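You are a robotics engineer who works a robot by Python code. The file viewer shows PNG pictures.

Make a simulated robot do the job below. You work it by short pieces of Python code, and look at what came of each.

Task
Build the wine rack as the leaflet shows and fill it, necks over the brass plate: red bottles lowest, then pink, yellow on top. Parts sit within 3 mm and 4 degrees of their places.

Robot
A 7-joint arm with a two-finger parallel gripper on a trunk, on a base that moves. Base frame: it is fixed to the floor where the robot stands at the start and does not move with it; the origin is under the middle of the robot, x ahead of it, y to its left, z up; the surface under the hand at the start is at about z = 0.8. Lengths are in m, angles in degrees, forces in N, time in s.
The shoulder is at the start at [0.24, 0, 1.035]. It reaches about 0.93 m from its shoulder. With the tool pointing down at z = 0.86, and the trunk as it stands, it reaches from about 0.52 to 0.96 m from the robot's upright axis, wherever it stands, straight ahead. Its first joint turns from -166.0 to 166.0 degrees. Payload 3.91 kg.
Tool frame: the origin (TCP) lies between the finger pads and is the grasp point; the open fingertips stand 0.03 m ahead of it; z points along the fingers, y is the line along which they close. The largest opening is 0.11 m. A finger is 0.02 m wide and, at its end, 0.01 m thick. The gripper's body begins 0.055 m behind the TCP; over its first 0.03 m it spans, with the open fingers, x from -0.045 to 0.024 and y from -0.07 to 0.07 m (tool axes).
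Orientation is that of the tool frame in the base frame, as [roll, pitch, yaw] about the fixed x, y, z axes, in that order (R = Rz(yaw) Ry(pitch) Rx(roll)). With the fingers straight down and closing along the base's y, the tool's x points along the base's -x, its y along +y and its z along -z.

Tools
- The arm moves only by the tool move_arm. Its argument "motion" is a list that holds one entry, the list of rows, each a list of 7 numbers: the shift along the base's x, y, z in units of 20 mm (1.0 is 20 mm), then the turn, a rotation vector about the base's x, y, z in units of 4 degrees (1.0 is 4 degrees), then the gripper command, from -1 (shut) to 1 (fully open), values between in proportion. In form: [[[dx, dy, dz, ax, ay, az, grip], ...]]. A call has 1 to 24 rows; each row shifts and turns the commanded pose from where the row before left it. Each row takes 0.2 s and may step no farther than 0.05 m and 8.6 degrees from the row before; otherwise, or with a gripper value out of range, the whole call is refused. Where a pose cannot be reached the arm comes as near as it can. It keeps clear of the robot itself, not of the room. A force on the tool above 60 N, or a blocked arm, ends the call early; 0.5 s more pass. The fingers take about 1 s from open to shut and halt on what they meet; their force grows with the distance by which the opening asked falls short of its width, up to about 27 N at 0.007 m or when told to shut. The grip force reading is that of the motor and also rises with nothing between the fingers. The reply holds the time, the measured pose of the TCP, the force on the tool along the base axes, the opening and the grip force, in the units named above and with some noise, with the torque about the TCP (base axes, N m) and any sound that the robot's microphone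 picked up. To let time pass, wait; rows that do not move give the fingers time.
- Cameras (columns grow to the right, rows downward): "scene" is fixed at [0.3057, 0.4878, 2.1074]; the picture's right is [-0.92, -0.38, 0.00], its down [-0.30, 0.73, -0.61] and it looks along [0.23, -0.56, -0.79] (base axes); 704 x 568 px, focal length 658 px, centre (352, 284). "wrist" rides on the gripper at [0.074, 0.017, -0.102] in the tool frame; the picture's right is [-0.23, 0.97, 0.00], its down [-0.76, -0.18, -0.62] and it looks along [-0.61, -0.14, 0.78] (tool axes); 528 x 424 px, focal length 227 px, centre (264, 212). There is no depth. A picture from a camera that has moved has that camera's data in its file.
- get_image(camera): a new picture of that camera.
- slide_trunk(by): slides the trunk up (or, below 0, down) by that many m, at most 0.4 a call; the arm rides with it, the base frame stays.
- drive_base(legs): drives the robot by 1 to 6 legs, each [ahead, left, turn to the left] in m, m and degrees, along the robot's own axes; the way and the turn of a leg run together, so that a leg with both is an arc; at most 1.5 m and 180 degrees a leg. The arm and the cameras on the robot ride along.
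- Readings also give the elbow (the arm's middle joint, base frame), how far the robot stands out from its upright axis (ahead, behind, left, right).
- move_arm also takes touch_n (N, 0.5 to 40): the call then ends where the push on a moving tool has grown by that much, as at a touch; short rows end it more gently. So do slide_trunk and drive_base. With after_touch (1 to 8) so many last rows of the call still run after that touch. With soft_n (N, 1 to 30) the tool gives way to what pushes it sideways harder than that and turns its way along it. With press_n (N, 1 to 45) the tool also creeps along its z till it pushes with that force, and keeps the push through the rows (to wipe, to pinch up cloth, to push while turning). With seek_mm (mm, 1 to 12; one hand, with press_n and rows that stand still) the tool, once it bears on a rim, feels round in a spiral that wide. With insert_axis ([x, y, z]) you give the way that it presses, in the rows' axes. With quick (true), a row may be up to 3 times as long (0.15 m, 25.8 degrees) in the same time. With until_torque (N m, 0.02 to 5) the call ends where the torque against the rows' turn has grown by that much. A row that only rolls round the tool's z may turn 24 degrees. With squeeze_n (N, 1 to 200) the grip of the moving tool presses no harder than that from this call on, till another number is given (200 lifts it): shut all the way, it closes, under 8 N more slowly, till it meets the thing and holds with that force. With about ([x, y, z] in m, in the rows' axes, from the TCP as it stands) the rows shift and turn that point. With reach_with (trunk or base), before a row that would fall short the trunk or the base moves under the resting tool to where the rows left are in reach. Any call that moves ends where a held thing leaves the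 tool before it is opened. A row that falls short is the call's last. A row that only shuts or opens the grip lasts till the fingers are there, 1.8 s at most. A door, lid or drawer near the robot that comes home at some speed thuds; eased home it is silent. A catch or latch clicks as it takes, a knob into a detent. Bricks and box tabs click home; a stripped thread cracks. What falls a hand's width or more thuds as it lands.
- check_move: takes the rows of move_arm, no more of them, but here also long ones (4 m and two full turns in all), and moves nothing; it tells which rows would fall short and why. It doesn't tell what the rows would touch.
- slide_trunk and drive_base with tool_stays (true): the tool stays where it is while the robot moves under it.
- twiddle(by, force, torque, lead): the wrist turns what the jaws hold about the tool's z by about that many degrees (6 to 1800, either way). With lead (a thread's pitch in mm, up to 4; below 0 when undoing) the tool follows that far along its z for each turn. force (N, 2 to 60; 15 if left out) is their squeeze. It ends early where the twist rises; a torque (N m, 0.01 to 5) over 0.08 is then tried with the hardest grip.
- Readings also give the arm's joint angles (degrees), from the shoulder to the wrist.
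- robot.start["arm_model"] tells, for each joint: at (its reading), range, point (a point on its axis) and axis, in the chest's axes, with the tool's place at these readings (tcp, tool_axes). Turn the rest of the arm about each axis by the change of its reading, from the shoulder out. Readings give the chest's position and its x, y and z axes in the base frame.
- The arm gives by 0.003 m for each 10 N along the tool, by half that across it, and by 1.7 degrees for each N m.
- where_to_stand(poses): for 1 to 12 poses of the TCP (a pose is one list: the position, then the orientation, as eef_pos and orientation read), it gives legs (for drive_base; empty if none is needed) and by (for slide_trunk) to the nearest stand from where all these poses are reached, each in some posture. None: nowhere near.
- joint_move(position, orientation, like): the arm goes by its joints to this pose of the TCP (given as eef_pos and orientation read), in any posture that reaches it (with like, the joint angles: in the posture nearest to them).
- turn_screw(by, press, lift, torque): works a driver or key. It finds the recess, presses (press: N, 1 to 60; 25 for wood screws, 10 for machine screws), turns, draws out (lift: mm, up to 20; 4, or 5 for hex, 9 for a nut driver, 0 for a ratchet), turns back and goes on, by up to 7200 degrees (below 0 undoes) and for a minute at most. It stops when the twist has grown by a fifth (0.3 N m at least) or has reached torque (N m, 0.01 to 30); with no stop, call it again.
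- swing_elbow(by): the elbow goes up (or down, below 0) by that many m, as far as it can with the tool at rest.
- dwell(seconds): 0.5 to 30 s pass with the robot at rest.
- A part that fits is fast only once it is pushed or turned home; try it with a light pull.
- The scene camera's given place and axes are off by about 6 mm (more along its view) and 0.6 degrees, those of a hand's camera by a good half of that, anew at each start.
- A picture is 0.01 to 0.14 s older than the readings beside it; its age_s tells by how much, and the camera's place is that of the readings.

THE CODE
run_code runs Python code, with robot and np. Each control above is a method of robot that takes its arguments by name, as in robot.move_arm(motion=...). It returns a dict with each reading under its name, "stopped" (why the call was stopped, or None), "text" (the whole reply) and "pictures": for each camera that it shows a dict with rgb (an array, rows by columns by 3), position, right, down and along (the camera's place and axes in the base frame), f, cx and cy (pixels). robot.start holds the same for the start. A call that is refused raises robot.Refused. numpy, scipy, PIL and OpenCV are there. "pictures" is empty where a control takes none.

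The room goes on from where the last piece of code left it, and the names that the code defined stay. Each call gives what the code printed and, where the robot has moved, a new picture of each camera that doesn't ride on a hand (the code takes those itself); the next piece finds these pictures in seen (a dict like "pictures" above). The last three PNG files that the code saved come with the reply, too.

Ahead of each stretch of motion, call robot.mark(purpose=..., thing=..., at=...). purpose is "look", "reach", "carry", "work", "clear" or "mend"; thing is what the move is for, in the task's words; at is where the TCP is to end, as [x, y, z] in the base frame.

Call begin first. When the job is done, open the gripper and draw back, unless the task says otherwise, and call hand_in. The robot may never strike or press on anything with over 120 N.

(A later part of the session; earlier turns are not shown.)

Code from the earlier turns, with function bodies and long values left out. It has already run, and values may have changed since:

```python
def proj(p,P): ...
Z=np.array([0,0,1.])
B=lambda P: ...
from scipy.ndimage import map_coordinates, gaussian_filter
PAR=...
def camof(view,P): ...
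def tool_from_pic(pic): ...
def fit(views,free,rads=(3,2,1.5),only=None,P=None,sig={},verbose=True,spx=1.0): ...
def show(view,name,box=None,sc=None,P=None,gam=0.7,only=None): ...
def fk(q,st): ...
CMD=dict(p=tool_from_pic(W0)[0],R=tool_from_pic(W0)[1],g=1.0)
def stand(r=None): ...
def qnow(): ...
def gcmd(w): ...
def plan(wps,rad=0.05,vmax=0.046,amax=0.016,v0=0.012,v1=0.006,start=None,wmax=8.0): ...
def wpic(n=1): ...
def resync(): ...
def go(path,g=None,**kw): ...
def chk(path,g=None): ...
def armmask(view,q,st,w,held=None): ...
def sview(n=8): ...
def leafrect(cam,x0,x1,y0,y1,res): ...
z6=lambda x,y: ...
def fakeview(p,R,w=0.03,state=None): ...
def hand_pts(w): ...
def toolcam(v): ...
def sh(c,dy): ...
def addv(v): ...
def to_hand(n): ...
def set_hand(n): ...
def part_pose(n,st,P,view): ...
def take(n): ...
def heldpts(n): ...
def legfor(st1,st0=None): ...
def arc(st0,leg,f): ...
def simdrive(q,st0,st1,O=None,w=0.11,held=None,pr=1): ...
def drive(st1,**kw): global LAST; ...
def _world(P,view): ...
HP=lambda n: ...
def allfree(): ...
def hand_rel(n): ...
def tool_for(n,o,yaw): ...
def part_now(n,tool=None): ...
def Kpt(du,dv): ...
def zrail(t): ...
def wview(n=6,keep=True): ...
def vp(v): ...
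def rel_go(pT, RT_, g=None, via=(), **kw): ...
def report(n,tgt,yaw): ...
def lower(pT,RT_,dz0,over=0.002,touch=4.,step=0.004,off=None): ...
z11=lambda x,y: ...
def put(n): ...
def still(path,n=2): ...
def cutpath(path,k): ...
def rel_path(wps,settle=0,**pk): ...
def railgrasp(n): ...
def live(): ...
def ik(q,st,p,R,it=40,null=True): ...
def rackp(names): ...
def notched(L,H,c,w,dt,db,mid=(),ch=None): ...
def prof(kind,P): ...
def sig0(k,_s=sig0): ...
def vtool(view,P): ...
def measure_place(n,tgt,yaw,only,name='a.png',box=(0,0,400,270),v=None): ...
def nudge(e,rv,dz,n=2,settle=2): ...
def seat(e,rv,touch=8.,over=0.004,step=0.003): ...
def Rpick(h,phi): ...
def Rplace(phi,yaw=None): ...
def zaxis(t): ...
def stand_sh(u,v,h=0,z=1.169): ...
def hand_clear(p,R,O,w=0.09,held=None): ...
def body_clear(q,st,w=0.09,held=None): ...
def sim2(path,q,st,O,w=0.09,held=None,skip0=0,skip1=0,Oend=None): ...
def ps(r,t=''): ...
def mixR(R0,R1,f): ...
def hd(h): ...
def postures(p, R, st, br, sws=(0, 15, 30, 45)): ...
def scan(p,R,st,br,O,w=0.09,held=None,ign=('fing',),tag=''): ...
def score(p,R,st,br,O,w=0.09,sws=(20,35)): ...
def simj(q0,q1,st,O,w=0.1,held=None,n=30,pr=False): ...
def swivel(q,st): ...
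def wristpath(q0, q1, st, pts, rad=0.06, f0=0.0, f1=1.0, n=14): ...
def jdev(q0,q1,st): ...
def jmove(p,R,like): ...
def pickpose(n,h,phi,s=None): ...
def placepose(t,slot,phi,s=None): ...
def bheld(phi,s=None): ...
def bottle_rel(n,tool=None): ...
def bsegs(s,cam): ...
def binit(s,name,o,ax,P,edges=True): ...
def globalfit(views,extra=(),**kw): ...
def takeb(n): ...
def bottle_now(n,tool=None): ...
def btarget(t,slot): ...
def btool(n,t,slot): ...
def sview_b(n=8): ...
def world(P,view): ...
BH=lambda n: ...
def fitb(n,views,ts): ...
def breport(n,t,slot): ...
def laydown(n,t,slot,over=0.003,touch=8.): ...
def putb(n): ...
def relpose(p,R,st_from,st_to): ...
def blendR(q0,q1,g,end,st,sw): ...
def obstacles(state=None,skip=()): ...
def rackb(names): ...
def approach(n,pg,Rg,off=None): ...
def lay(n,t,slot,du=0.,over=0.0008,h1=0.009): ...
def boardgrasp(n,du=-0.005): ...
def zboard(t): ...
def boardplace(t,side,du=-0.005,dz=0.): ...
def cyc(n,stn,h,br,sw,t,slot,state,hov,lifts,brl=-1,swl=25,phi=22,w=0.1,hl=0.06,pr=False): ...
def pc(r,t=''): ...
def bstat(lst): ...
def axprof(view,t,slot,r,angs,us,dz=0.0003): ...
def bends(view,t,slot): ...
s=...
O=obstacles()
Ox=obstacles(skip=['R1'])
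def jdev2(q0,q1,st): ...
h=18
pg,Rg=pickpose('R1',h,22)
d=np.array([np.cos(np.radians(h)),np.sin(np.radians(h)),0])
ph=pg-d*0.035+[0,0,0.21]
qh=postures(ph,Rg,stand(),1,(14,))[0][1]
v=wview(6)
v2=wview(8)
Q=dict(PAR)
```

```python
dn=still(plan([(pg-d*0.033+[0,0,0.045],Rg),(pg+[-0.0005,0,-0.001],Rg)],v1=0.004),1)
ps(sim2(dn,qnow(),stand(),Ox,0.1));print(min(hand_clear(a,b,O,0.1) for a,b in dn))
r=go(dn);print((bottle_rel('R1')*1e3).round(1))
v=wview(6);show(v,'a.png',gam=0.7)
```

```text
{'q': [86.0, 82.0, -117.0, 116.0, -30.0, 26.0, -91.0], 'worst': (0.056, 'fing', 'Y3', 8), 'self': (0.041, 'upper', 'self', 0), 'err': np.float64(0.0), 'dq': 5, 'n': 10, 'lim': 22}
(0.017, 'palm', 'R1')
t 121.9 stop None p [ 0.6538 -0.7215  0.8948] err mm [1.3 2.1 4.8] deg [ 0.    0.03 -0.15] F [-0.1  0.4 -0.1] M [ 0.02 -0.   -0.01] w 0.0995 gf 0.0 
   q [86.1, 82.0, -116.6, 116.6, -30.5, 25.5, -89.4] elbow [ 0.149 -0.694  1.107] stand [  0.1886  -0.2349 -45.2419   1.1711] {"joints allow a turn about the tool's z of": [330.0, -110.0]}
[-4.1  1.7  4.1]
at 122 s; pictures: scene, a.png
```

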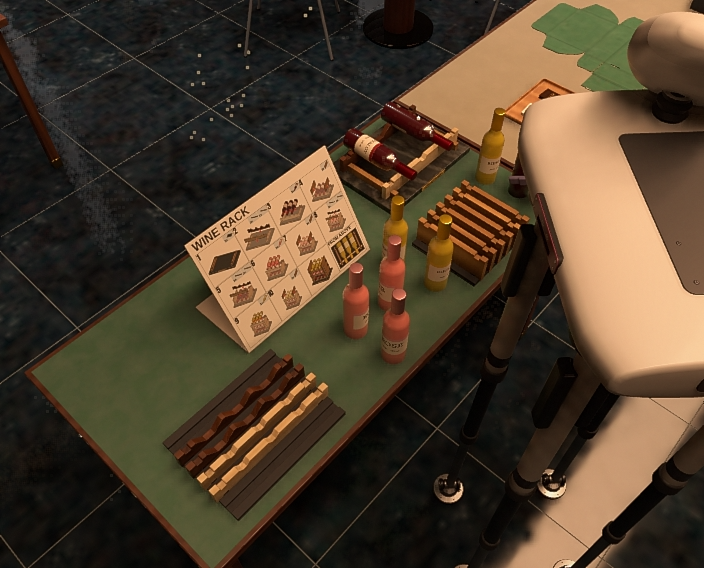

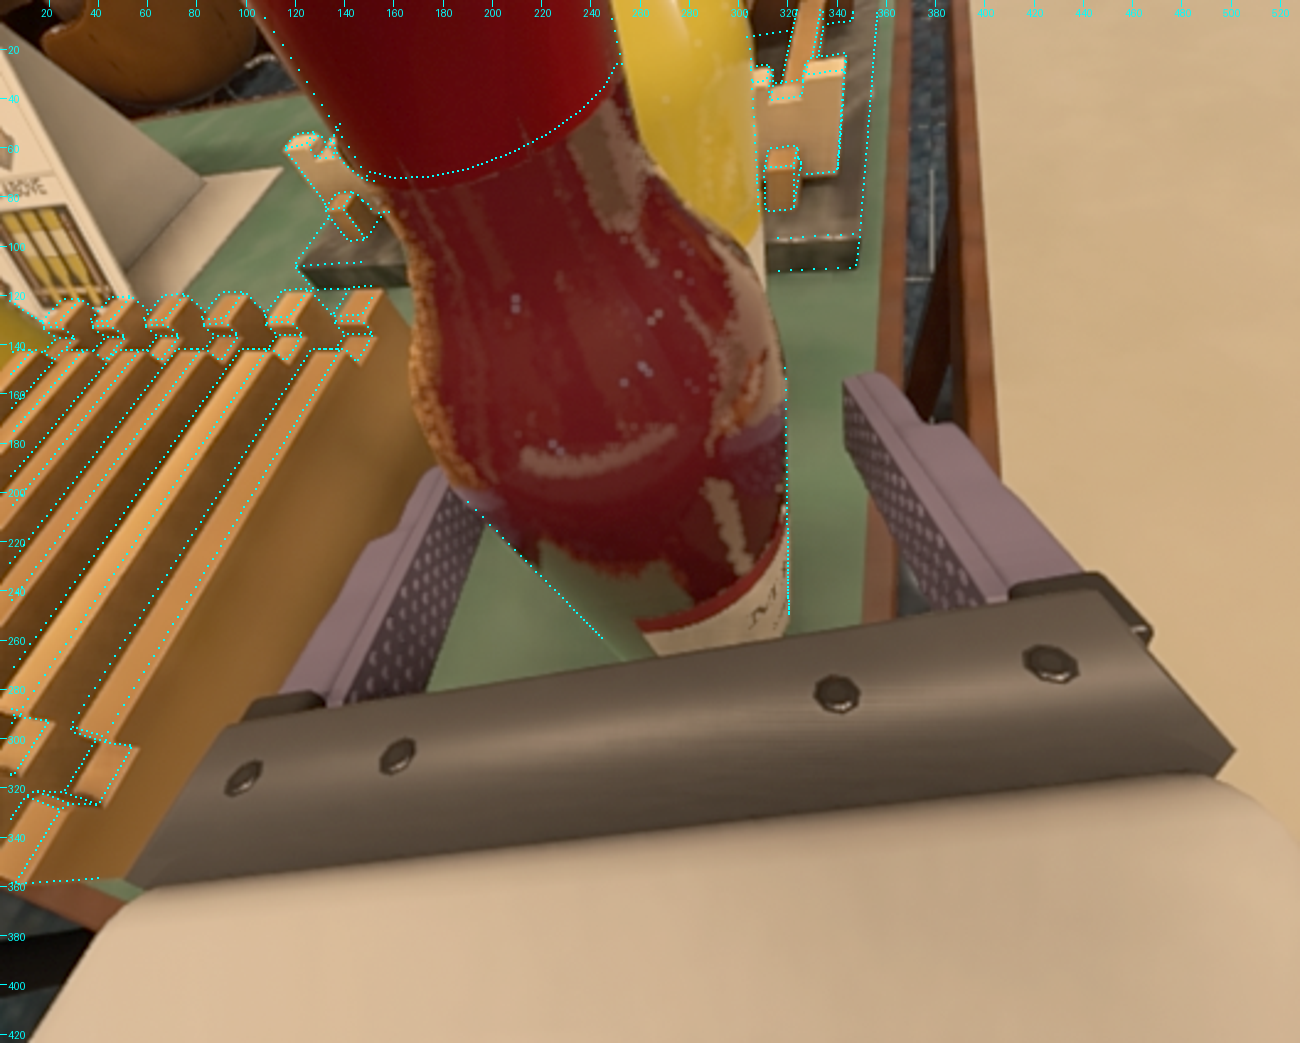

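```python
p1=CMD['p']+Rg[:,1]*0.0014+[0,0,-0.003]
r=go([(p1,CMD['R'])]*3,[gcmd(0.08),-1,-1]);takeb('R1')
v=wview(6);v['rs']=3;fitb('R1',[v],[22]);show(v,'a.png',gam=0.7)
O=obstacles();held=bheld(22,PAR['hR1_s']);p0=CMD['p'].copy()
pp,Rp=btool('R1',0,0)
for le,hl in(((0.13,0.15,0.225),0.10),((0.14,0.16,0.22),0.085),((0.16,0.17,0.225),0.07)):
    up=plan([(p0+a,Rg) for a in((0,0,0.13),(0.03,0.09,0.205),le)],v1=0.015);r2=sim2(up,qnow(),stand(),O,0.058,held,skip0=3);ps(r2,'up')
    ql=postures(pp+[0,0,hl],Rp,stand(),-1,(27,))[0][1];ps(simj(r2['q'],ql,stand(),O,0.058,held),'  j');print('  dev',jdev(r2['q'],ql,stand()))
```

```text
t 123.2 stop None p [ 0.6539 -0.7239  0.8914] err mm [1.  1.  4.5] deg [-0.01 -0.03 -0.03] F [-0.8 -0.4  1. ] M [ 0.02 -0.02  0.02] w 0.0574 gf 26.8 
   q [85.8, 81.4, -116.7, 115.9, -30.7, 25.8, -89.7] elbow [ 0.15  -0.69   1.102] stand [  0.1886  -0.2349 -45.247    1.1711] {'mean force': [0.2, 0.06, 0.11], "joints allow a turn about the tool's z of": [330.0, -110.0]}
in hand s 0.0888 c [ 0.     -0.0006  0.0032] ax [ 0.9274  0.0003 -0.3742]
22 66 [0.0884, 0.0, 0.0018, 22.707, -0.0407]
up {'q': [65.0, 116.0, -98.0, 136.0, -13.0, -3.0, -61.0], 'worst': (0.033, 'held', 'Y3', 4), 'self': (0.053, 'upper', 'self', 5), 'err': np.float64(0.0), 'dq': 6, 'n': 11, 'lim': 8}
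  j {'q': [9.0, 106.0, -112.0, 79.0, 102.0, -52.0, 23.0], 'worst': (0.041, 'palm', 'Y3', np.float64(0.17)), 'self': (0.069, 'upper', 'self', np.float64(0.0)), 'len': np.float64(0.368), 'straight': np.float64(0.262), 'zmin': np.float64(0.977)}
  dev 0.11
up {'q': [62.0, 117.0, -99.0, 136.0, -12.0, -6.0, -62.0], 'worst': (0.032, 'held', 'Y3', 4), 'self': (0.052, 'upper', 'self', 5), 'err': np.float64(0.0), 'dq': 7, 'n': 11, 'lim': 7}
  j {'q': [9.0, 105.0, -113.0, 79.0, 101.0, -50.0, 24.0], 'worst': (0.043, 'palm', 'Y3', np.float64(0.17)), 'self': (0.072, 'upper', 'self', np.float64(0.0)), 'len': np.float64(0.358), 'straight': np.float64(0.26), 'zmin': np.float64(0.962)}
  dev 0.104
up {'q': [57.0, 118.0, -99.0, 134.0, -10.0, -8.0, -62.0], 'worst': (0.032, 'held', 'Y3', 5), 'self': (0.053, 'upper', 'self', 5), 'err': np.float64(0.0), 'dq': 7, 'n': 12, 'lim': 6}
  j {'q': [9.0, 104.0, -113.0, 79.0, 100.0, -49.0, 24.0], 'worst': (0.033, 'held', 'R3', np.float64(0.9)), 'self': (0.076, 'upper', 'self', np.float64(0.0)), 'len': np.float64(0.349), 'straight': np.float64(0.257), 'zmin': np.float64(0.947)}
  dev 0.1
at 123 s; pictures: scene, a.png
```

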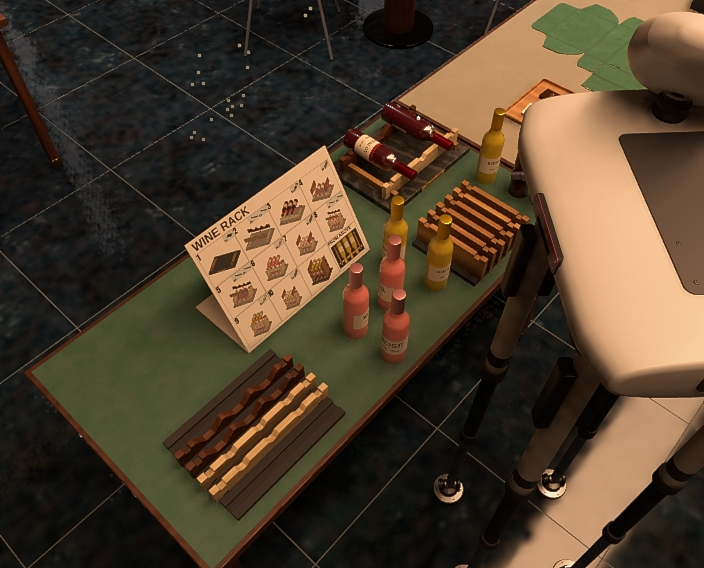

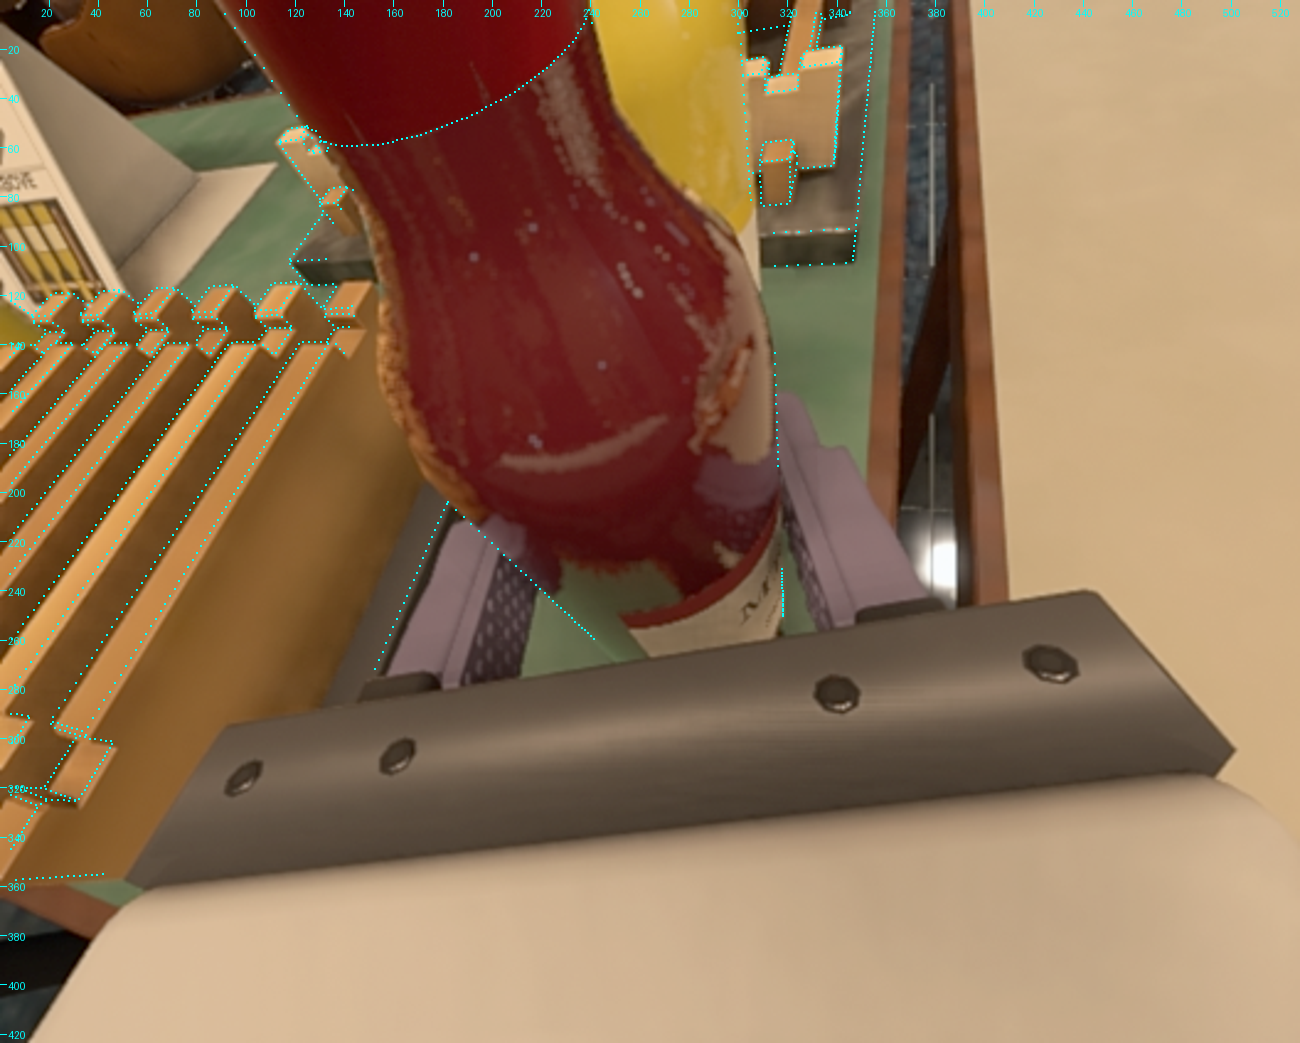

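```python
def takeb2(n,v,only):
    v['rs']=2;Q=dict(PAR);fit([v],vp(v),only=only,P=Q,rads=(2,1.5,1),sig={k:(0.0015 if i<3 else 0.1) for i,k in enumerate(vp(v))},verbose=False)
    w=vtool(v,Q);h='h'+n;PAR[h+'_t']=float(-np.degrees(np.arcsin((w['R'].T@Z)[2])));print('view off',[round(Q[k],4) for k in vp(v)])
    v['rs']=3;fit([v],[h+'_s',h+'_y',h+'_z'],only=[n],rads=(2,1.5,1,0.7),sig={h+'_s':0.002,h+'_y':0.0005,h+'_z':0.002},verbose=False);sv=PAR[h+'_s']
    t=np.radians(PAR[h+'_t']);sk=w['p'][2]-PAR['zt']-PAR[h+'_z']*np.sin(t);print('s seen',round(sv,4),'s by height',round(sk,4),[round(PAR[k],4) for k in BH(n)])
    return sv,sk
sv,sk=takeb2('R1',v,['plate','sill','D0','L0']+['S%d'%i for i in range(6)]);vref=v
up=plan([(p0+a,Rg) for a in((0,0,0.13),(0.03,0.09,0.205),(0.14,0.16,0.22))],v0=0.008,v1=0.015)
robot.mark(purpose='carry',thing='red bottle',at=B(pp).tolist())
r=go(up)
v=wview(6);v['rs']=3;show(v,'a.png',gam=0.7)
ql=postures(pp+[0,0,0.085],Rp,stand(),-1,(27,))[0][1];ps(simj(qnow(),ql,stand(),O,0.058,held),'  j');print('  dev',jdev(qnow(),ql,stand()))
```

```text
view off [0.0013, 0.0016, 0.0008, -0.0008, 0.0904, -0.0842]
s seen 0.0889 s by height 0.0901 [0.0889, -0.0, 0.0014, 22.0593, -0.0407]
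t 125.9 stop None p [ 0.7939 -0.5648  1.1122] err mm [1.  0.1 5.3] deg [ 0.12 -0.06 -0.12] F [-0.1 -0.1 -6.8] M [-0.04 -0.01 -0.01] w 0.0574 gf 27.3 
   q [61.9, 117.9, -98.0, 135.8, -14.0, -5.7, -58.7] elbow [ 0.295 -0.722  1.331] stand [  0.1885  -0.2363 -45.247    1.1678] {"joints allow a turn about the tool's z of": [350.0, -160.0]}
  j {'q': [9.0, 106.0, -112.0, 79.0, 101.0, -51.0, 24.0], 'worst': (0.044, 'held', 'R3', np.float64(0.9)), 'self': (0.07, 'upper', 'self', np.float64(0.0)), 'len': np.float64(0.366), 'straight': np.float64(0.261), 'zmin': np.float64(0.962)}
  dev 0.109
at 126 s; pictures: scene, a.png
```

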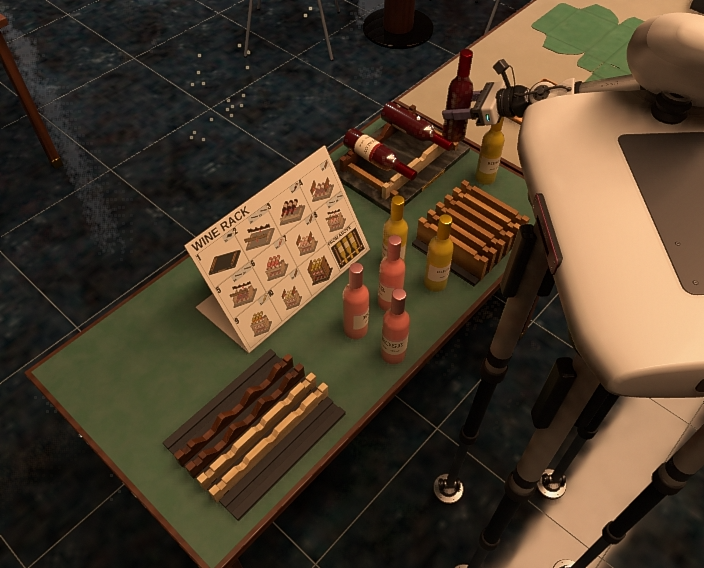

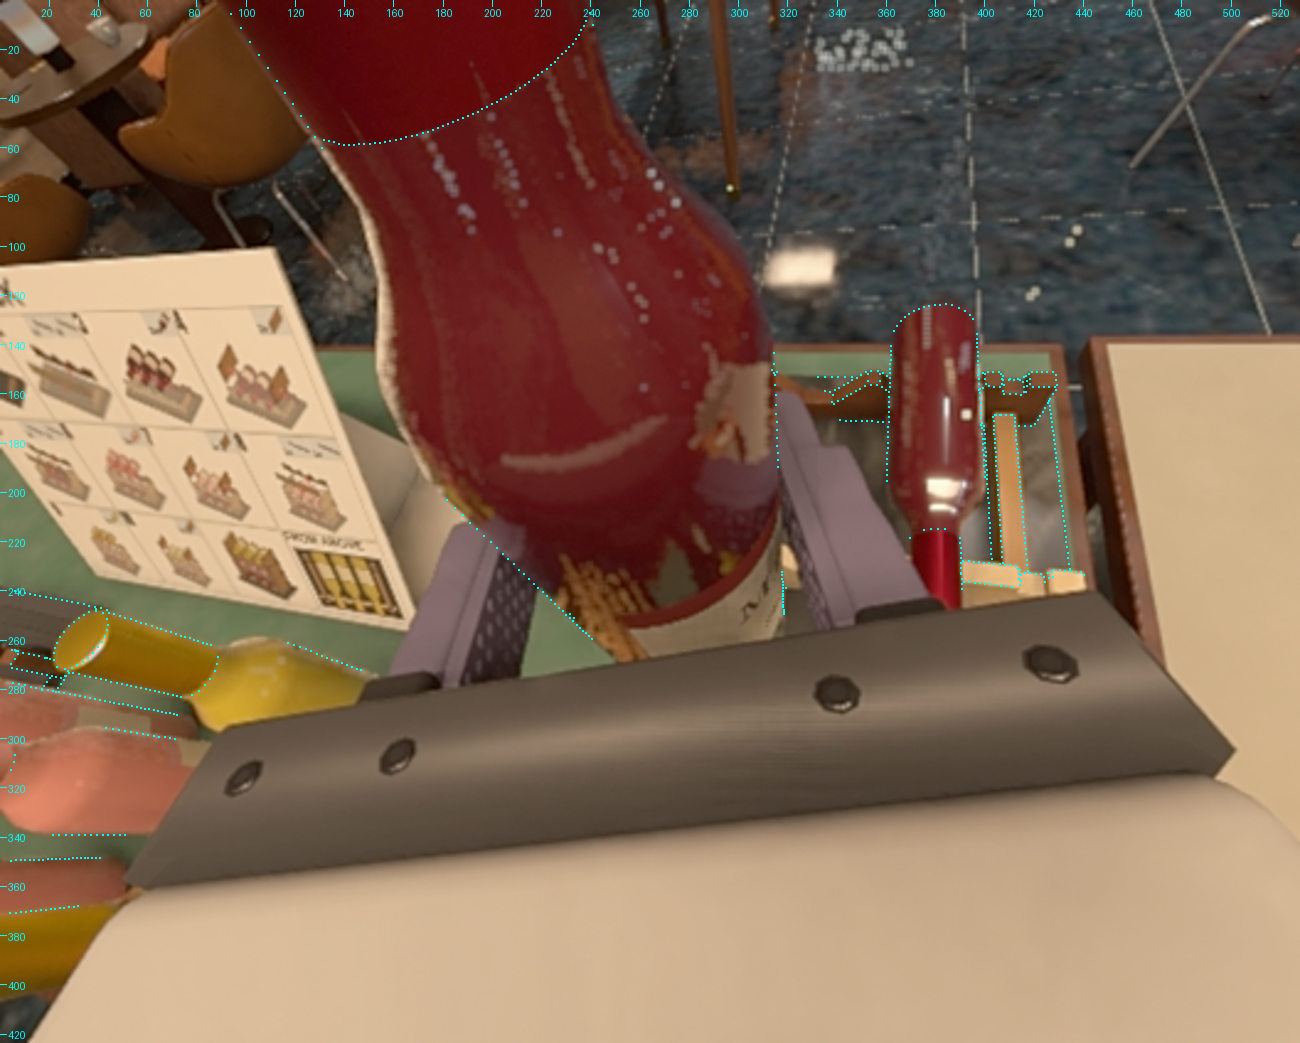

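```python
PAR['hR1_s']=0.0893
pp,Rp=btool('R1',0,0)
r=jmove(pp+[-0.002,0,0.085],Rp,ql)
v=wview(6);v['rs']=3;s=sview_b(8)
print([round(PAR[k],4) for k in BH('R1')]);fitb('R1',[v],[22,24]);breport('R1',0,0)
show(v,'a.png',gam=0.7);show(s,'b.png',(325,65,505,220),gam=0.7)
```

```text
Traceback (most recent call last):
  File "code104", line 4, in <module>
    r=jmove(pp+[-0.002,0,0.085],Rp,ql)
  File "code61", line 10, in jmove
    r=robot.joint_move(position=B(p).tolist(),orientation=eul(RT@R),like=[float(a) for a in like]);CMD['p'],CMD['R']=np.array(p,float),R;after(r);return r
Refused: it found no way there; nothing moved
at 126 s; pictures: scene
```

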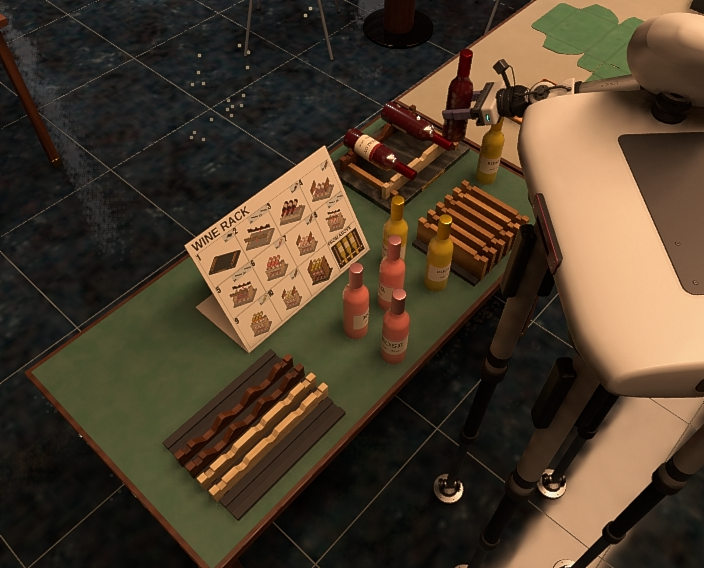

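```python
q0=qnow();stn=stand();p0=CMD['p'].copy();hov=pp+[-0.002,0,0.06]
ql=postures(hov,Rp,stn,-1,(27,))[0][1]
def wpath(q0,q1,stn,pts,gs,sw,Rend,**kw):
    W=[(np.array(p),blendR(q0,q1,g,np.array(p),stn,sw)) for p,g in zip(pts[:-1],gs)]+[(np.array(pts[-1]),Rend)]
    return plan(W,**kw)
for pts,gs in (([(0.86,-0.59,1.09),(0.93,-0.60,1.05),(0.985,-0.595,1.0),hov],(0.27,0.55,0.85)),([(0.87,-0.58,1.09),(0.96,-0.595,1.03),hov],(0.33,0.68))):
    path=wpath(q0,ql,stn,pts,gs,30,Rp,wmax=8.45,v0=0.04,v1=0.03,amax=0.03,rad=0.2)
    r3=sim2(path,q0,stn,O,0.058,held);ps(r3);print(r3['Q'][::2].round(0))
path=plan([(hov,Rp)],wmax=8.45,v0=0.04,v1=0.03,amax=0.03);r3=sim2(path,q0,stn,O,0.058,held);ps(r3);print(r3['Q'][::2].round(0))
```

```text
{'q': [12.0, 89.0, -94.0, 79.0, 80.0, -65.0, 24.0], 'worst': (0.026, 'fing', 'R2', 23), 'self': (0.074, 'upper', 'self', 0), 'err': np.float64(0.0), 'dq': 6, 'n': 24, 'lim': 7}
[[  60.  117.  -99.  135.  -10.   -8.  -57.]
 [  56.  117. -101.  133.    2.  -12.  -52.]
 [  52.  116. -101.  130.   14.  -16.  -47.]
 [  48.  114. -101.  127.   26.  -22.  -43.]
 [  43.  111. -101.  124.   37.  -28.  -37.]
 [  39.  108. -100.  119.   45.  -34.  -30.]
 [  34.  105.  -99.  115.   52.  -40.  -21.]
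 [  30.  102.  -98.  109.   58.  -47.  -12.]
 [  25.   99.  -97.  103.   63.  -53.   -3.]
 [  21.   96.  -96.   96.   69.  -58.    6.]
 [  17.   93.  -95.   89.   74.  -62.   15.]
 [  13.   90.  -95.   81.   79.  -65.   22.]]
 {'q': [12.0, 88.0, -93.0, 79.0, 79.0, -66.0, 24.0], 'worst': (0.026, 'fing', 'R2', 23), 'self': (0.073, 'upper', 'self', 0), 'err': np.float64(0.0), 'dq': 6, 'n': 24, 'lim': 7}
[[  60.  117.  -99.  135.  -10.   -8.  -57.]
 [  56.  117. -100.  134.    2.  -13.  -52.]
 [  52.  116. -101.  131.   15.  -17.  -47.]
 [  48.  113. -100.  129.   27.  -23.  -43.]
 [  43.  110. -100.  125.   37.  -29.  -37.]
 [  39.  107.  -99.  121.   44.  -36.  -29.]
 [  34.  104.  -98.  115.   51.  -42.  -21.]
 [  29.  101.  -98.  109.   57.  -48.  -12.]
 [  25.   98.  -97.  103.   63.  -54.   -3.]
 [  21.   95.  -96.   96.   68.  -59.    6.]
 [  17.   91.  -95.   89.   73.  -63.   15.]
 [  13.   88.  -94.   81.   78.  -65.   22.]]
 {'q': [8.0, 104.0, -114.0, 79.0, -80.0, 49.0, -156.0], 'worst': (0.026, 'fing', 'R2', 20), 'self': (0.076, 'upper', 'self', 0), 'err': np.float64(0.0), 'dq': 5, 'n': 21, 'lim': 8}
[[  60.  116. -100.  133.  -18.   -3.  -63.]
 [  55.  112. -101.  126.  -27.    7.  -70.]
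 [  50.  109. -101.  119.  -34.   16.  -79.]
 [  45.  107. -101.  112.  -40.   26.  -89.]
 [  39.  105. -102.  105.  -45.   34.  -99.]
 [  33.  104. -102.   99.  -51.   40. -110.]
 [  28.  104. -104.   93.  -56.   45. -121.]
 [  22.  104. -106.   89.  -62.   48. -131.]
 [  17.  104. -108.   84.  -68.   50. -141.]
 [  12.  104. -112.   81.  -75.   50. -150.]
 [   8.  104. -114.   79.  -80.   49. -156.]]
at 126 s; pictures: none, as the robot has not moved
```

```python
O2={k:f for k,f in O.items() if k not in('R2','R3','D0','L0')}
for sw in(30,45,60):
    path=wpath(q0,ql,stn,[(0.86,-0.59,1.095),(0.93,-0.60,1.06),(0.985,-0.595,1.005),hov],(0.27,0.55,0.85),sw,Rp,wmax=8.45,v0=0.04,v1=0.03,amax=0.03,rad=0.2)
    r3=sim2(path,q0,stn,O2,0.058,held);ps(r3,sw);r4=sim2(plan([(pp,Rp)],start=path[-1]),r3['q'],stn,O2,0.066);ps(r4,'   ')
    print('   ',[hand_clear(a,b,O,0.058,held) for a,b in path[-6:]])
path=wpath(q0,ql,stn,[(0.86,-0.59,1.095),(0.93,-0.60,1.06),(0.985,-0.595,1.005),hov],(0.27,0.55,0.85),30,Rp,wmax=8.45,v0=0.04,v1=0.03,amax=0.03,rad=0.2)
chk(path)
```

```text
30 {'q': [12.0, 88.0, -94.0, 79.0, 80.0, -65.0, 24.0], 'worst': (0.054, 'palm', 'Y3', 1), 'self': (0.074, 'upper', 'self', 0), 'err': np.float64(0.0), 'dq': 6, 'n': 24, 'lim': 7}
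    {'q': [11.0, 84.0, -97.0, 77.0, 77.0, -61.0, 24.0], 'worst': (0.031, 'fing', 'plate', 3), 'self': (0.153, 'upper', 'self', 0), 'err': np.float64(0.0), 'dq': 2, 'n': 4, 'lim': 37}
    [(0.071, 'held', 'R3'), (0.062, 'held', 'R3'), (0.054, 'held', 'R3'), (0.043, 'fing', 'R2'), (0.032, 'fing', 'R3'), (0.026, 'fing', 'R2')]
45 {'q': [12.0, 80.0, -84.0, 79.0, 71.0, -73.0, 22.0], 'worst': (0.047, 'fore', 'Y3', 23), 'self': (0.072, 'upper', 'self', 0), 'err': np.float64(0.0), 'dq': 11, 'n': 24, 'lim': 1}
    {'q': [11.0, 76.0, -88.0, 77.0, 68.0, -68.0, 22.0], 'worst': (0.018, 'fore', 'Y3', 3), 'self': (0.16, 'upper', 'self', 0), 'err': np.float64(0.0), 'dq': 2, 'n': 4, 'lim': 43}
    [(0.059, 'held', 'R2'), (0.054, 'held', 'R2'), (0.048, 'fing', 'R2'), (0.039, 'fing', 'R2'), (0.031, 'fing', 'R3'), (0.026, 'fing', 'R2')]
60 {'q': [11.0, 72.0, -74.0, 79.0, 62.0, -81.0, 19.0], 'worst': (0.032, 'fore', 'Y3', 24), 'self': (0.07, 'upper', 'self', 0), 'err': np.float64(0.0), 'dq': 24, 'n': 25, 'lim': 1}
    {'q': [10.0, 68.0, -77.0, 77.0, 59.0, -76.0, 18.0], 'worst': (0.015, 'fore', 'Y3', 3), 'self': (0.167, 'upper', 'self', 0), 'err': np.float64(0.0), 'dq': 2, 'n': 4, 'lim': 35}
    [(0.047, 'held', 'R2'), (0.044, 'held', 'R2'), (0.043, 'held', 'R2'), (0.035, 'fing', 'R2'), (0.029, 'fing', 'R2'), (0.026, 'fing', 'R2')]
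check: every row is in reach
at 126 s; pictures: scene
```

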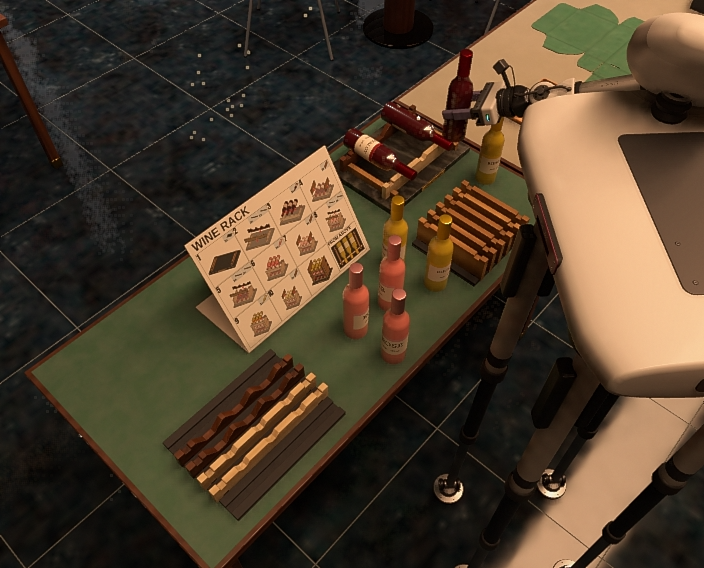

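```python
OY={'Y3':O['Y3']};best=None
for sw in(5,15,25):
    path=wpath(q0,ql,stn,[(0.86,-0.59,1.095),(0.93,-0.60,1.06),(0.99,-0.595,1.01),hov],(0.27,0.55,0.87),sw,Rp,wmax=8.45,v0=0.04,v1=0.03,amax=0.03,rad=0.2)
    r3=sim2(path,q0,stn,OY,0.058,held);ps(r3,sw);r4=sim2(plan([(pp,Rp)],start=path[-1]),r3['q'],stn,OY,0.066);ps(r4,'   ');hc=min(hand_clear(a,b,O,0.058,held) for a,b in path);print('   ',hc)
    sc=min(r3['worst'][0],r4['worst'][0])
    if len(path)<=24 and r3['lim']>=5 and hc[0]>0.02 and (best is None or sc>best[0]): best=(sc,path,sw)
print(best[0],best[2])
assert best[0]>0.04
r=go(best[1])
v=wview(6);v['rs']=3;s=sview_b(8)
print([round(PAR[k],4) for k in BH('R1')]);fitb('R1',[v],[22,24]);breport('R1',0,0)
show(v,'a.png',gam=0.7);show(s,'b.png',(325,65,505,220),gam=0.7)
```

```text
5 {'q': [12.0, 92.0, -99.0, 79.0, 84.0, -62.0, 25.0], 'worst': (0.024, 'cam', 'Y3', 14), 'self': (0.075, 'upper', 'self', 0), 'err': np.float64(0.0), 'dq': 5, 'n': 26, 'lim': 9}
    {'q': [11.0, 87.0, -102.0, 77.0, 81.0, -57.0, 25.0], 'worst': (0.04, 'fore', 'Y3', 3), 'self': (0.149, 'upper', 'self', 0), 'err': np.float64(0.0), 'dq': 2, 'n': 4, 'lim': 33}
    (0.024, 'cam', 'Y3')
15 {'q': [12.0, 93.0, -100.0, 79.0, 86.0, -60.0, 25.0], 'worst': (0.04, 'cam', 'Y3', 14), 'self': (0.075, 'upper', 'self', 0), 'err': np.float64(0.0), 'dq': 5, 'n': 25, 'lim': 8}
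    {'q': [10.0, 89.0, -104.0, 77.0, 82.0, -56.0, 25.0], 'worst': (0.043, 'fore', 'Y3', 3), 'self': (0.148, 'upper', 'self', 0), 'err': np.float64(0.0), 'dq': 2, 'n': 4, 'lim': 32}
    (0.026, 'fing', 'R2')
25 {'q': [12.0, 91.0, -98.0, 79.0, 83.0, -63.0, 25.0], 'worst': (0.053, 'palm', 'Y3', 1), 'self': (0.074, 'upper', 'self', 0), 'err': np.float64(0.0), 'dq': 5, 'n': 24, 'lim': 7}
    {'q': [11.0, 86.0, -101.0, 77.0, 80.0, -58.0, 25.0], 'worst': (0.038, 'fore', 'Y3', 3), 'self': (0.15, 'upper', 'self', 0), 'err': np.float64(0.0), 'dq': 2, 'n': 4, 'lim': 34}
    (0.026, 'fing', 'R2')
0.038 25
Traceback (most recent call last):
  File "code107", line 9, in <module>
    assert best[0]>0.04
           ^^^^^^^^^^^^
AssertionError
at 126 s; pictures: none, as the robot has not moved
```

```python
r=go(best[1])
v=wview(6);v['rs']=3;s=sview_b(8)
print([round(PAR[k],4) for k in BH('R1')]);fitb('R1',[v],[22,24]);breport('R1',0,0)
show(v,'a.png',gam=0.7);show(s,'b.png',(325,45,545,220),gam=0.7)
r4=sim2(plan([(pp,Rp)]),qnow(),stand(),OY,0.066);ps(r4,'   ')
```

```text
t 131.1 stop None p [ 1.0025 -0.5905  0.9415] err mm [-1.5  0.8  4.7] deg [-0.16  0.16  0.05] F [ 0.  -0.3 -6.2] M [-0.    0.01 -0.01] w 0.0574 gf 27.4 
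   q [12.1, 92.4, -98.5, 79.5, 84.7, -61.9, 25.0] elbow [ 0.578 -0.689  1.179] stand [  0.1894  -0.235  -45.247    1.1696] {"joints allow a turn about the tool's z of": [150.0, -190.0]}
[0.0893, -0.0, 0.0014, 22.0593, -0.0407]
22 65 [0.0884, 0.0001, 0.0014, 22.6329, -0.0844]
24 55 [0.0903, 0.0001, 0.0017, 22.8184, -0.1198]
R1 off mm [-4.4  0.9 65.1] yaw 0.09 neck up 0.73
    {'q': [11.0, 87.0, -102.0, 77.0, 81.0, -57.0, 25.0], 'worst': (0.041, 'fore', 'Y3', 3), 'self': (0.149, 'upper', 'self', 0), 'err': np.float64(0.0), 'dq': 2, 'n': 4, 'lim': 33}
at 131 s; pictures: scene, a.png, b.png
```

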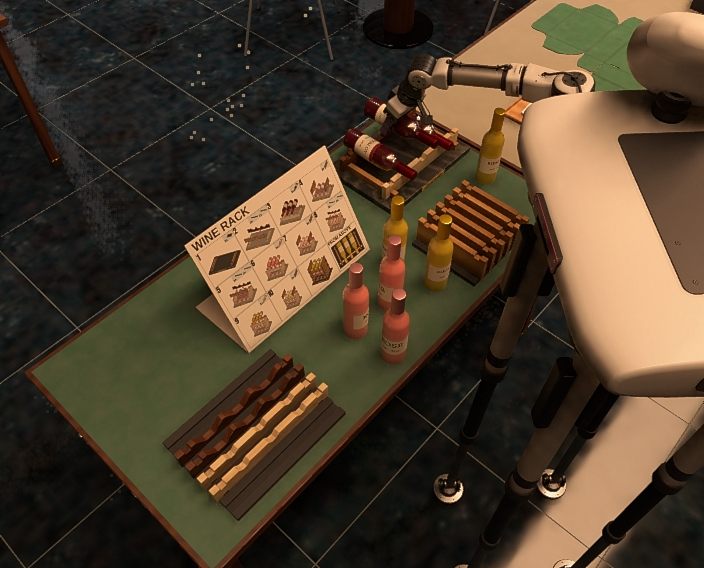

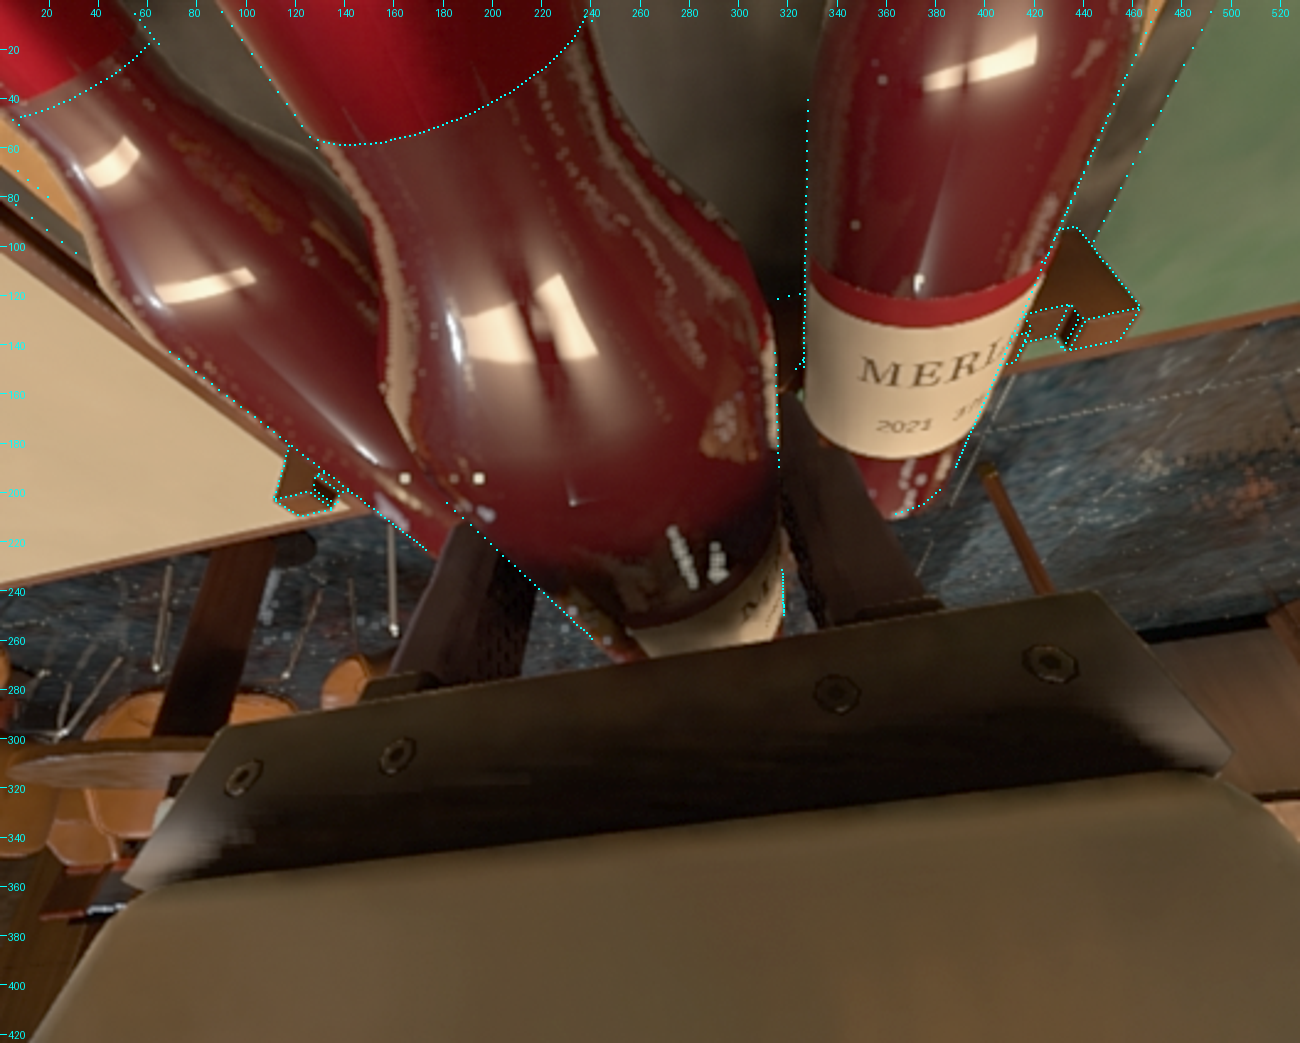

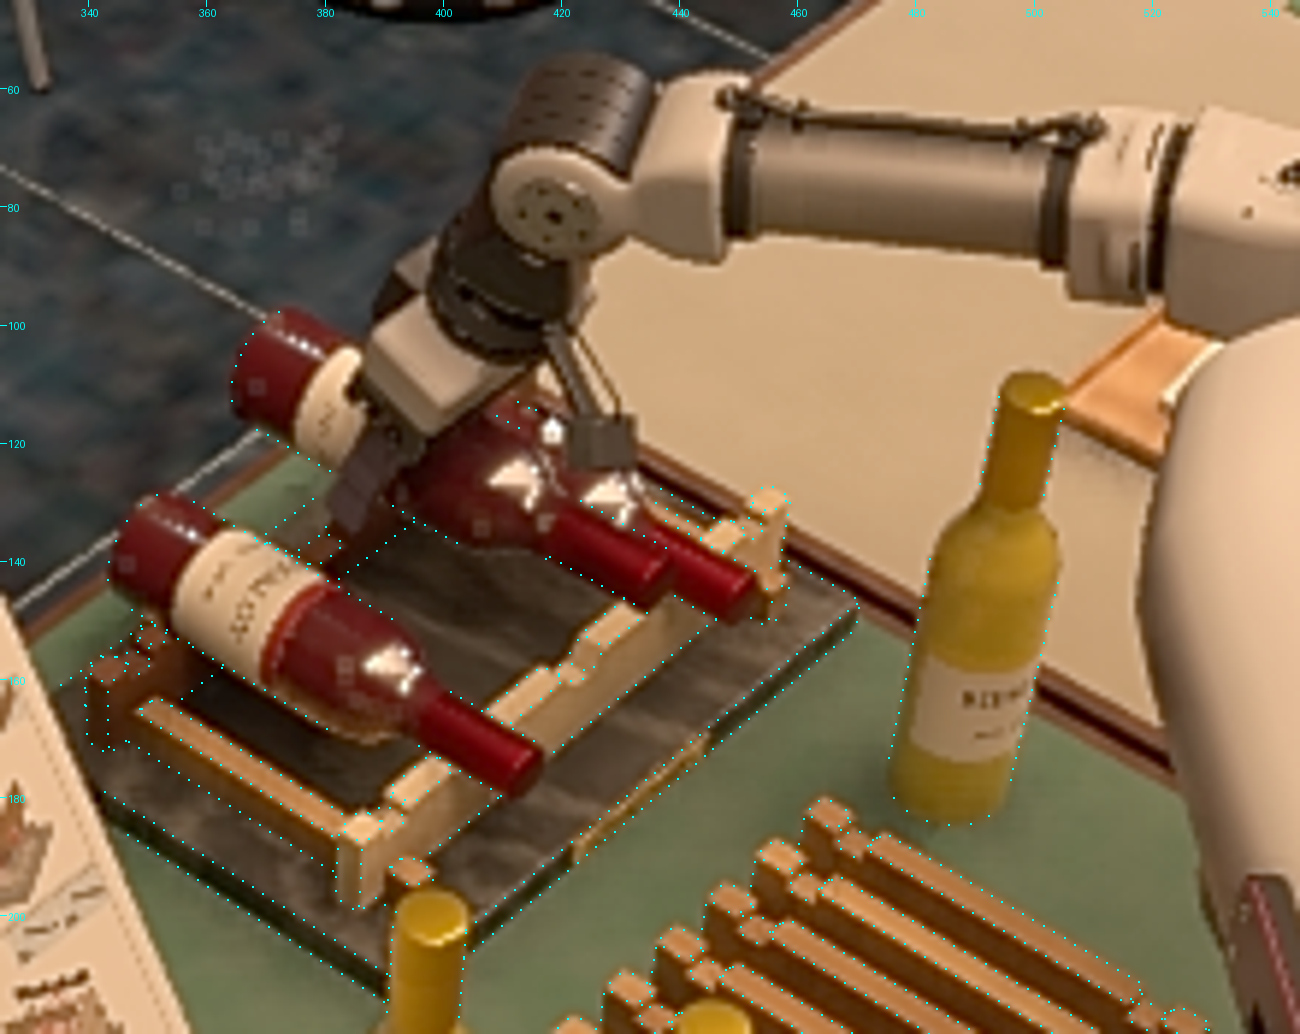

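```python
PAR.update(hR1_s=0.0893,hR1_t=22.06,hR1_z=0.0014,hR1_y=0.,hR1_b=-0.04)
def axprof2(view,c,ax,r,angs,us):
    cam=camof(view,PAR);d=cam['position']-c;d-=ax*(d@ax);e1=d/np.linalg.norm(d);e2=np.cross(ax,e1);out=0
    for a in np.radians(angs):
        X=c+ax*us[:,None]+r*(np.cos(a)*e1+np.sin(a)*e2);q=proj(cam,X)-0.5
        out=out+np.stack([map_coordinates(view['pic']['rgb'][...,k].astype(float),[q[:,1],q[:,0]],order=3) for k in range(3)],1)/len(angs)
    return out
def bends2(view,c,ax):
    # ax points away from the robot; gives neck tip, bottom and centre along it, mm
    us=np.arange(-0.125,-0.108,0.0002);g=axprof2(view,c,ax,0.0138,[-40,-30,-20,-10,0,10,20,30,40],us);G=np.linalg.norm(np.gradient(gaussian_filter(g,(4,0)),axis=0),axis=1);tip=us[G.argmax()]
    us2=np.arange(0.108,0.128,0.0002);g2=axprof2(view,c,ax,0.028,[-50,-40,-30,-20,20,30,40,50],us2);ch=g2[:,0]-g2[:,2]*0.5-g2[:,1]*0.5;G2=abs(np.gradient(gaussian_filter(ch,4)));bot=us2[G2.argmax()]
    return np.round([tip*1e3,bot*1e3,(tip+bot)*500],1)
def bheldcheck(n):
    s=sview_b(12);c,ax=bottle_now(n);b=bends2(s,c,-ax);print('scene: tip, bottom, centre along the axis (mm, from the arm estimate)',b);return b
breport('R1',0,0);b=bheldcheck('R1')
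def lay1(n,t,slot,du=0.,h1=0.009):
    pp,Rp=btool(n,t,slot);pp=pp+[du,0,0.0005]
    p,R=tool_from_pic(wpic());dp=CMD['p']-p;dR=CMD['R']@R.T
    go(still(plan([(pp+dp+[0,0,h1],dR@Rp)],vmax=0.025,v1=0.004),1));return breport(n,t,slot)
def lay2(n,t,slot,du=0.,over=0.0025):
    pp,Rp=btool(n,t,slot);pp=pp+[du,0,0.0005]
    p,R=tool_from_pic(wpic());dp=CMD['p']-p;dR=CMD['R']@R.T;a=pp+dp;R1=dR@Rp;z0=p[2]-pp[2]
    path=[(CMD['p']+(a-CMD['p'])*[1,1,0]*min(1,(i+1)/1.5)+[0,0,z-z0],mixR(CMD['R'],R1,min(1,(i+1)/2))) for i,z in enumerate(np.linspace(z0,-over,5)[1:])]
    r=go(still(path,2));return breport(n,t,slot)
e=lay1('R1',0,0,du=-0.002);b=bheldcheck('R1')
v=wview(6);v['rs']=3;show(v,'a.png',gam=0.7)
```

```text
R1 off mm [-3.5  0.8 64.8] yaw 0.05 neck up 0.16
scene: tip, bottom, centre along the axis (mm, from the arm estimate) [-117.8  115.6   -1.1]
t 132.3 stop None p [ 1.0033 -0.591   0.8848] err mm [-2.1  1.2  3.2] deg [-0.35  0.09  0.14] F [-0.1 -0.3 -7.1] M [0.01 0.01 0.  ] w 0.0574 gf 26.5 
   q [11.0, 87.6, -101.4, 77.3, 80.7, -58.1, 25.1] elbow [ 0.584 -0.685  1.145] stand [  0.189   -0.2363 -45.2419   1.17  ] {"joints allow a turn about the tool's z of": [150.0, -190.0]}
R1 off mm [-2.6  0.3  8. ] yaw 0.09 neck up -0.06
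scene: tip, bottom, centre along the axis (mm, from the arm estimate) [-116.2  118.2    1. ]
at 132 s; pictures: scene, a.png
```

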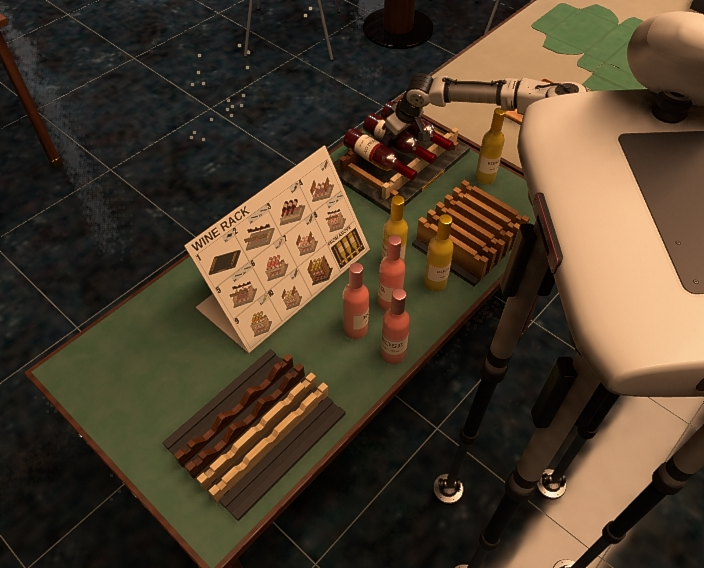

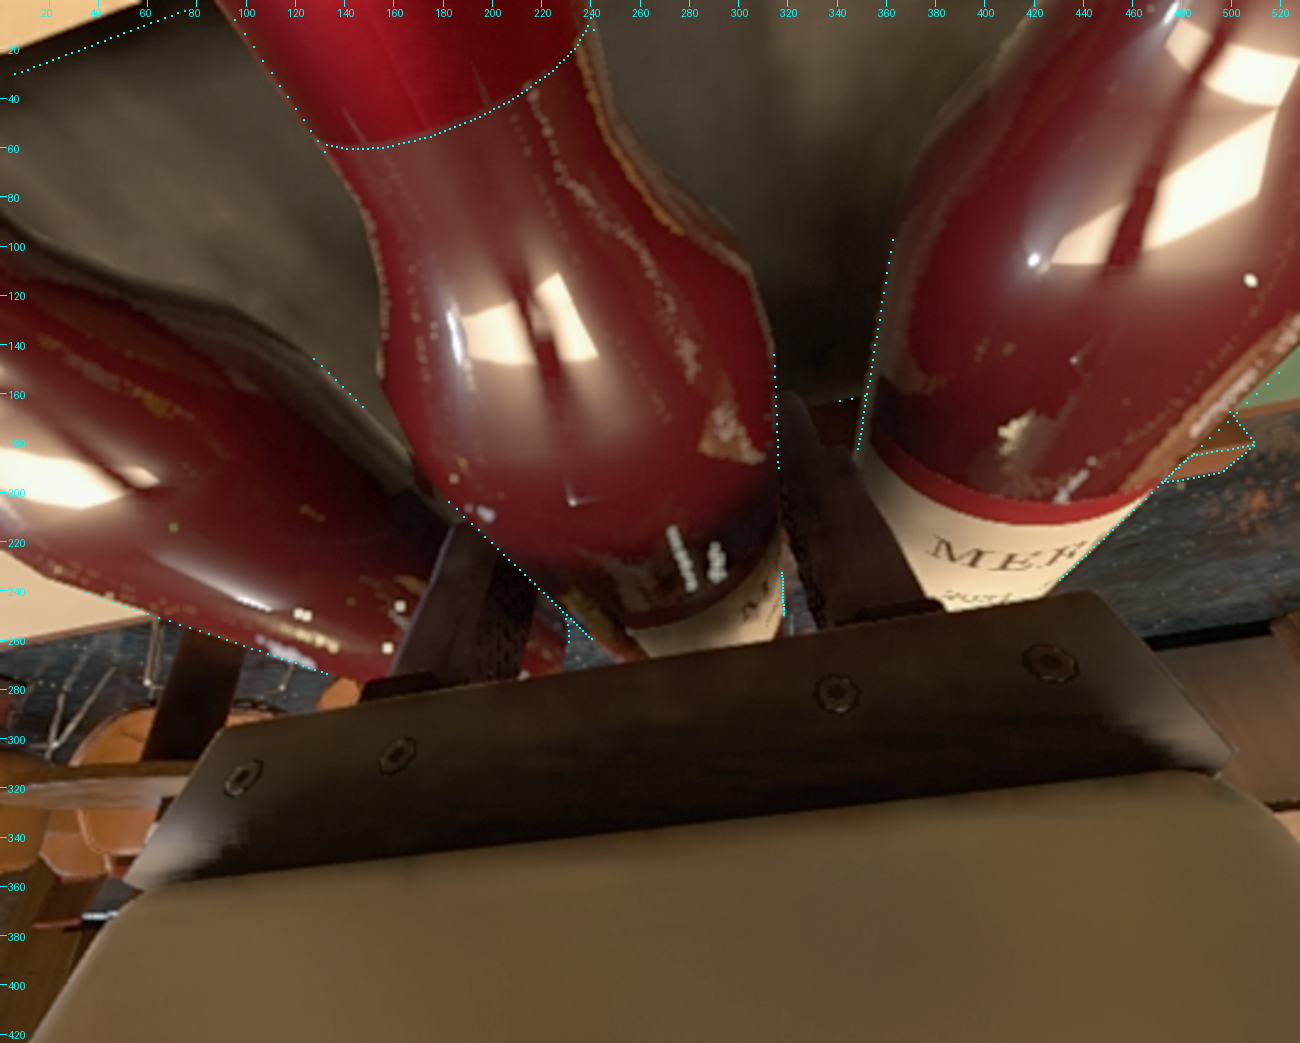

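```python
e=lay2('R1',0,0,du=-0.0012);s=sview_b(12);print(bends(s,0,0),bends(s,0,1))
```

```text
t 133.5 stop None p [ 1.006  -0.5915  0.8784] err mm [-0.9  0.9  6.7] deg [-0.36  0.03  0.34] F [ 1.2 -0.3 -4.6] M [-0.02  0.03  0.1 ] w 0.0574 gf 27.1 
   q [10.7, 86.7, -101.4, 76.3, 80.5, -57.6, 24.4] elbow [ 0.589 -0.685  1.141] stand [  0.1888  -0.2362 -45.2419   1.1701] {'mean force': [0.82, 0.09, -5.13], "joints allow a turn about the tool's z of": [150.0, -190.0]}
R1 off mm [-0.  -0.3  1.5] yaw 0.2 neck up -0.07
(np.float64(-116.8), np.float64(118.2), np.float64(0.7)) (np.float64(-116.0), np.float64(118.6), np.float64(1.3))
at 134 s; pictures: scene
```

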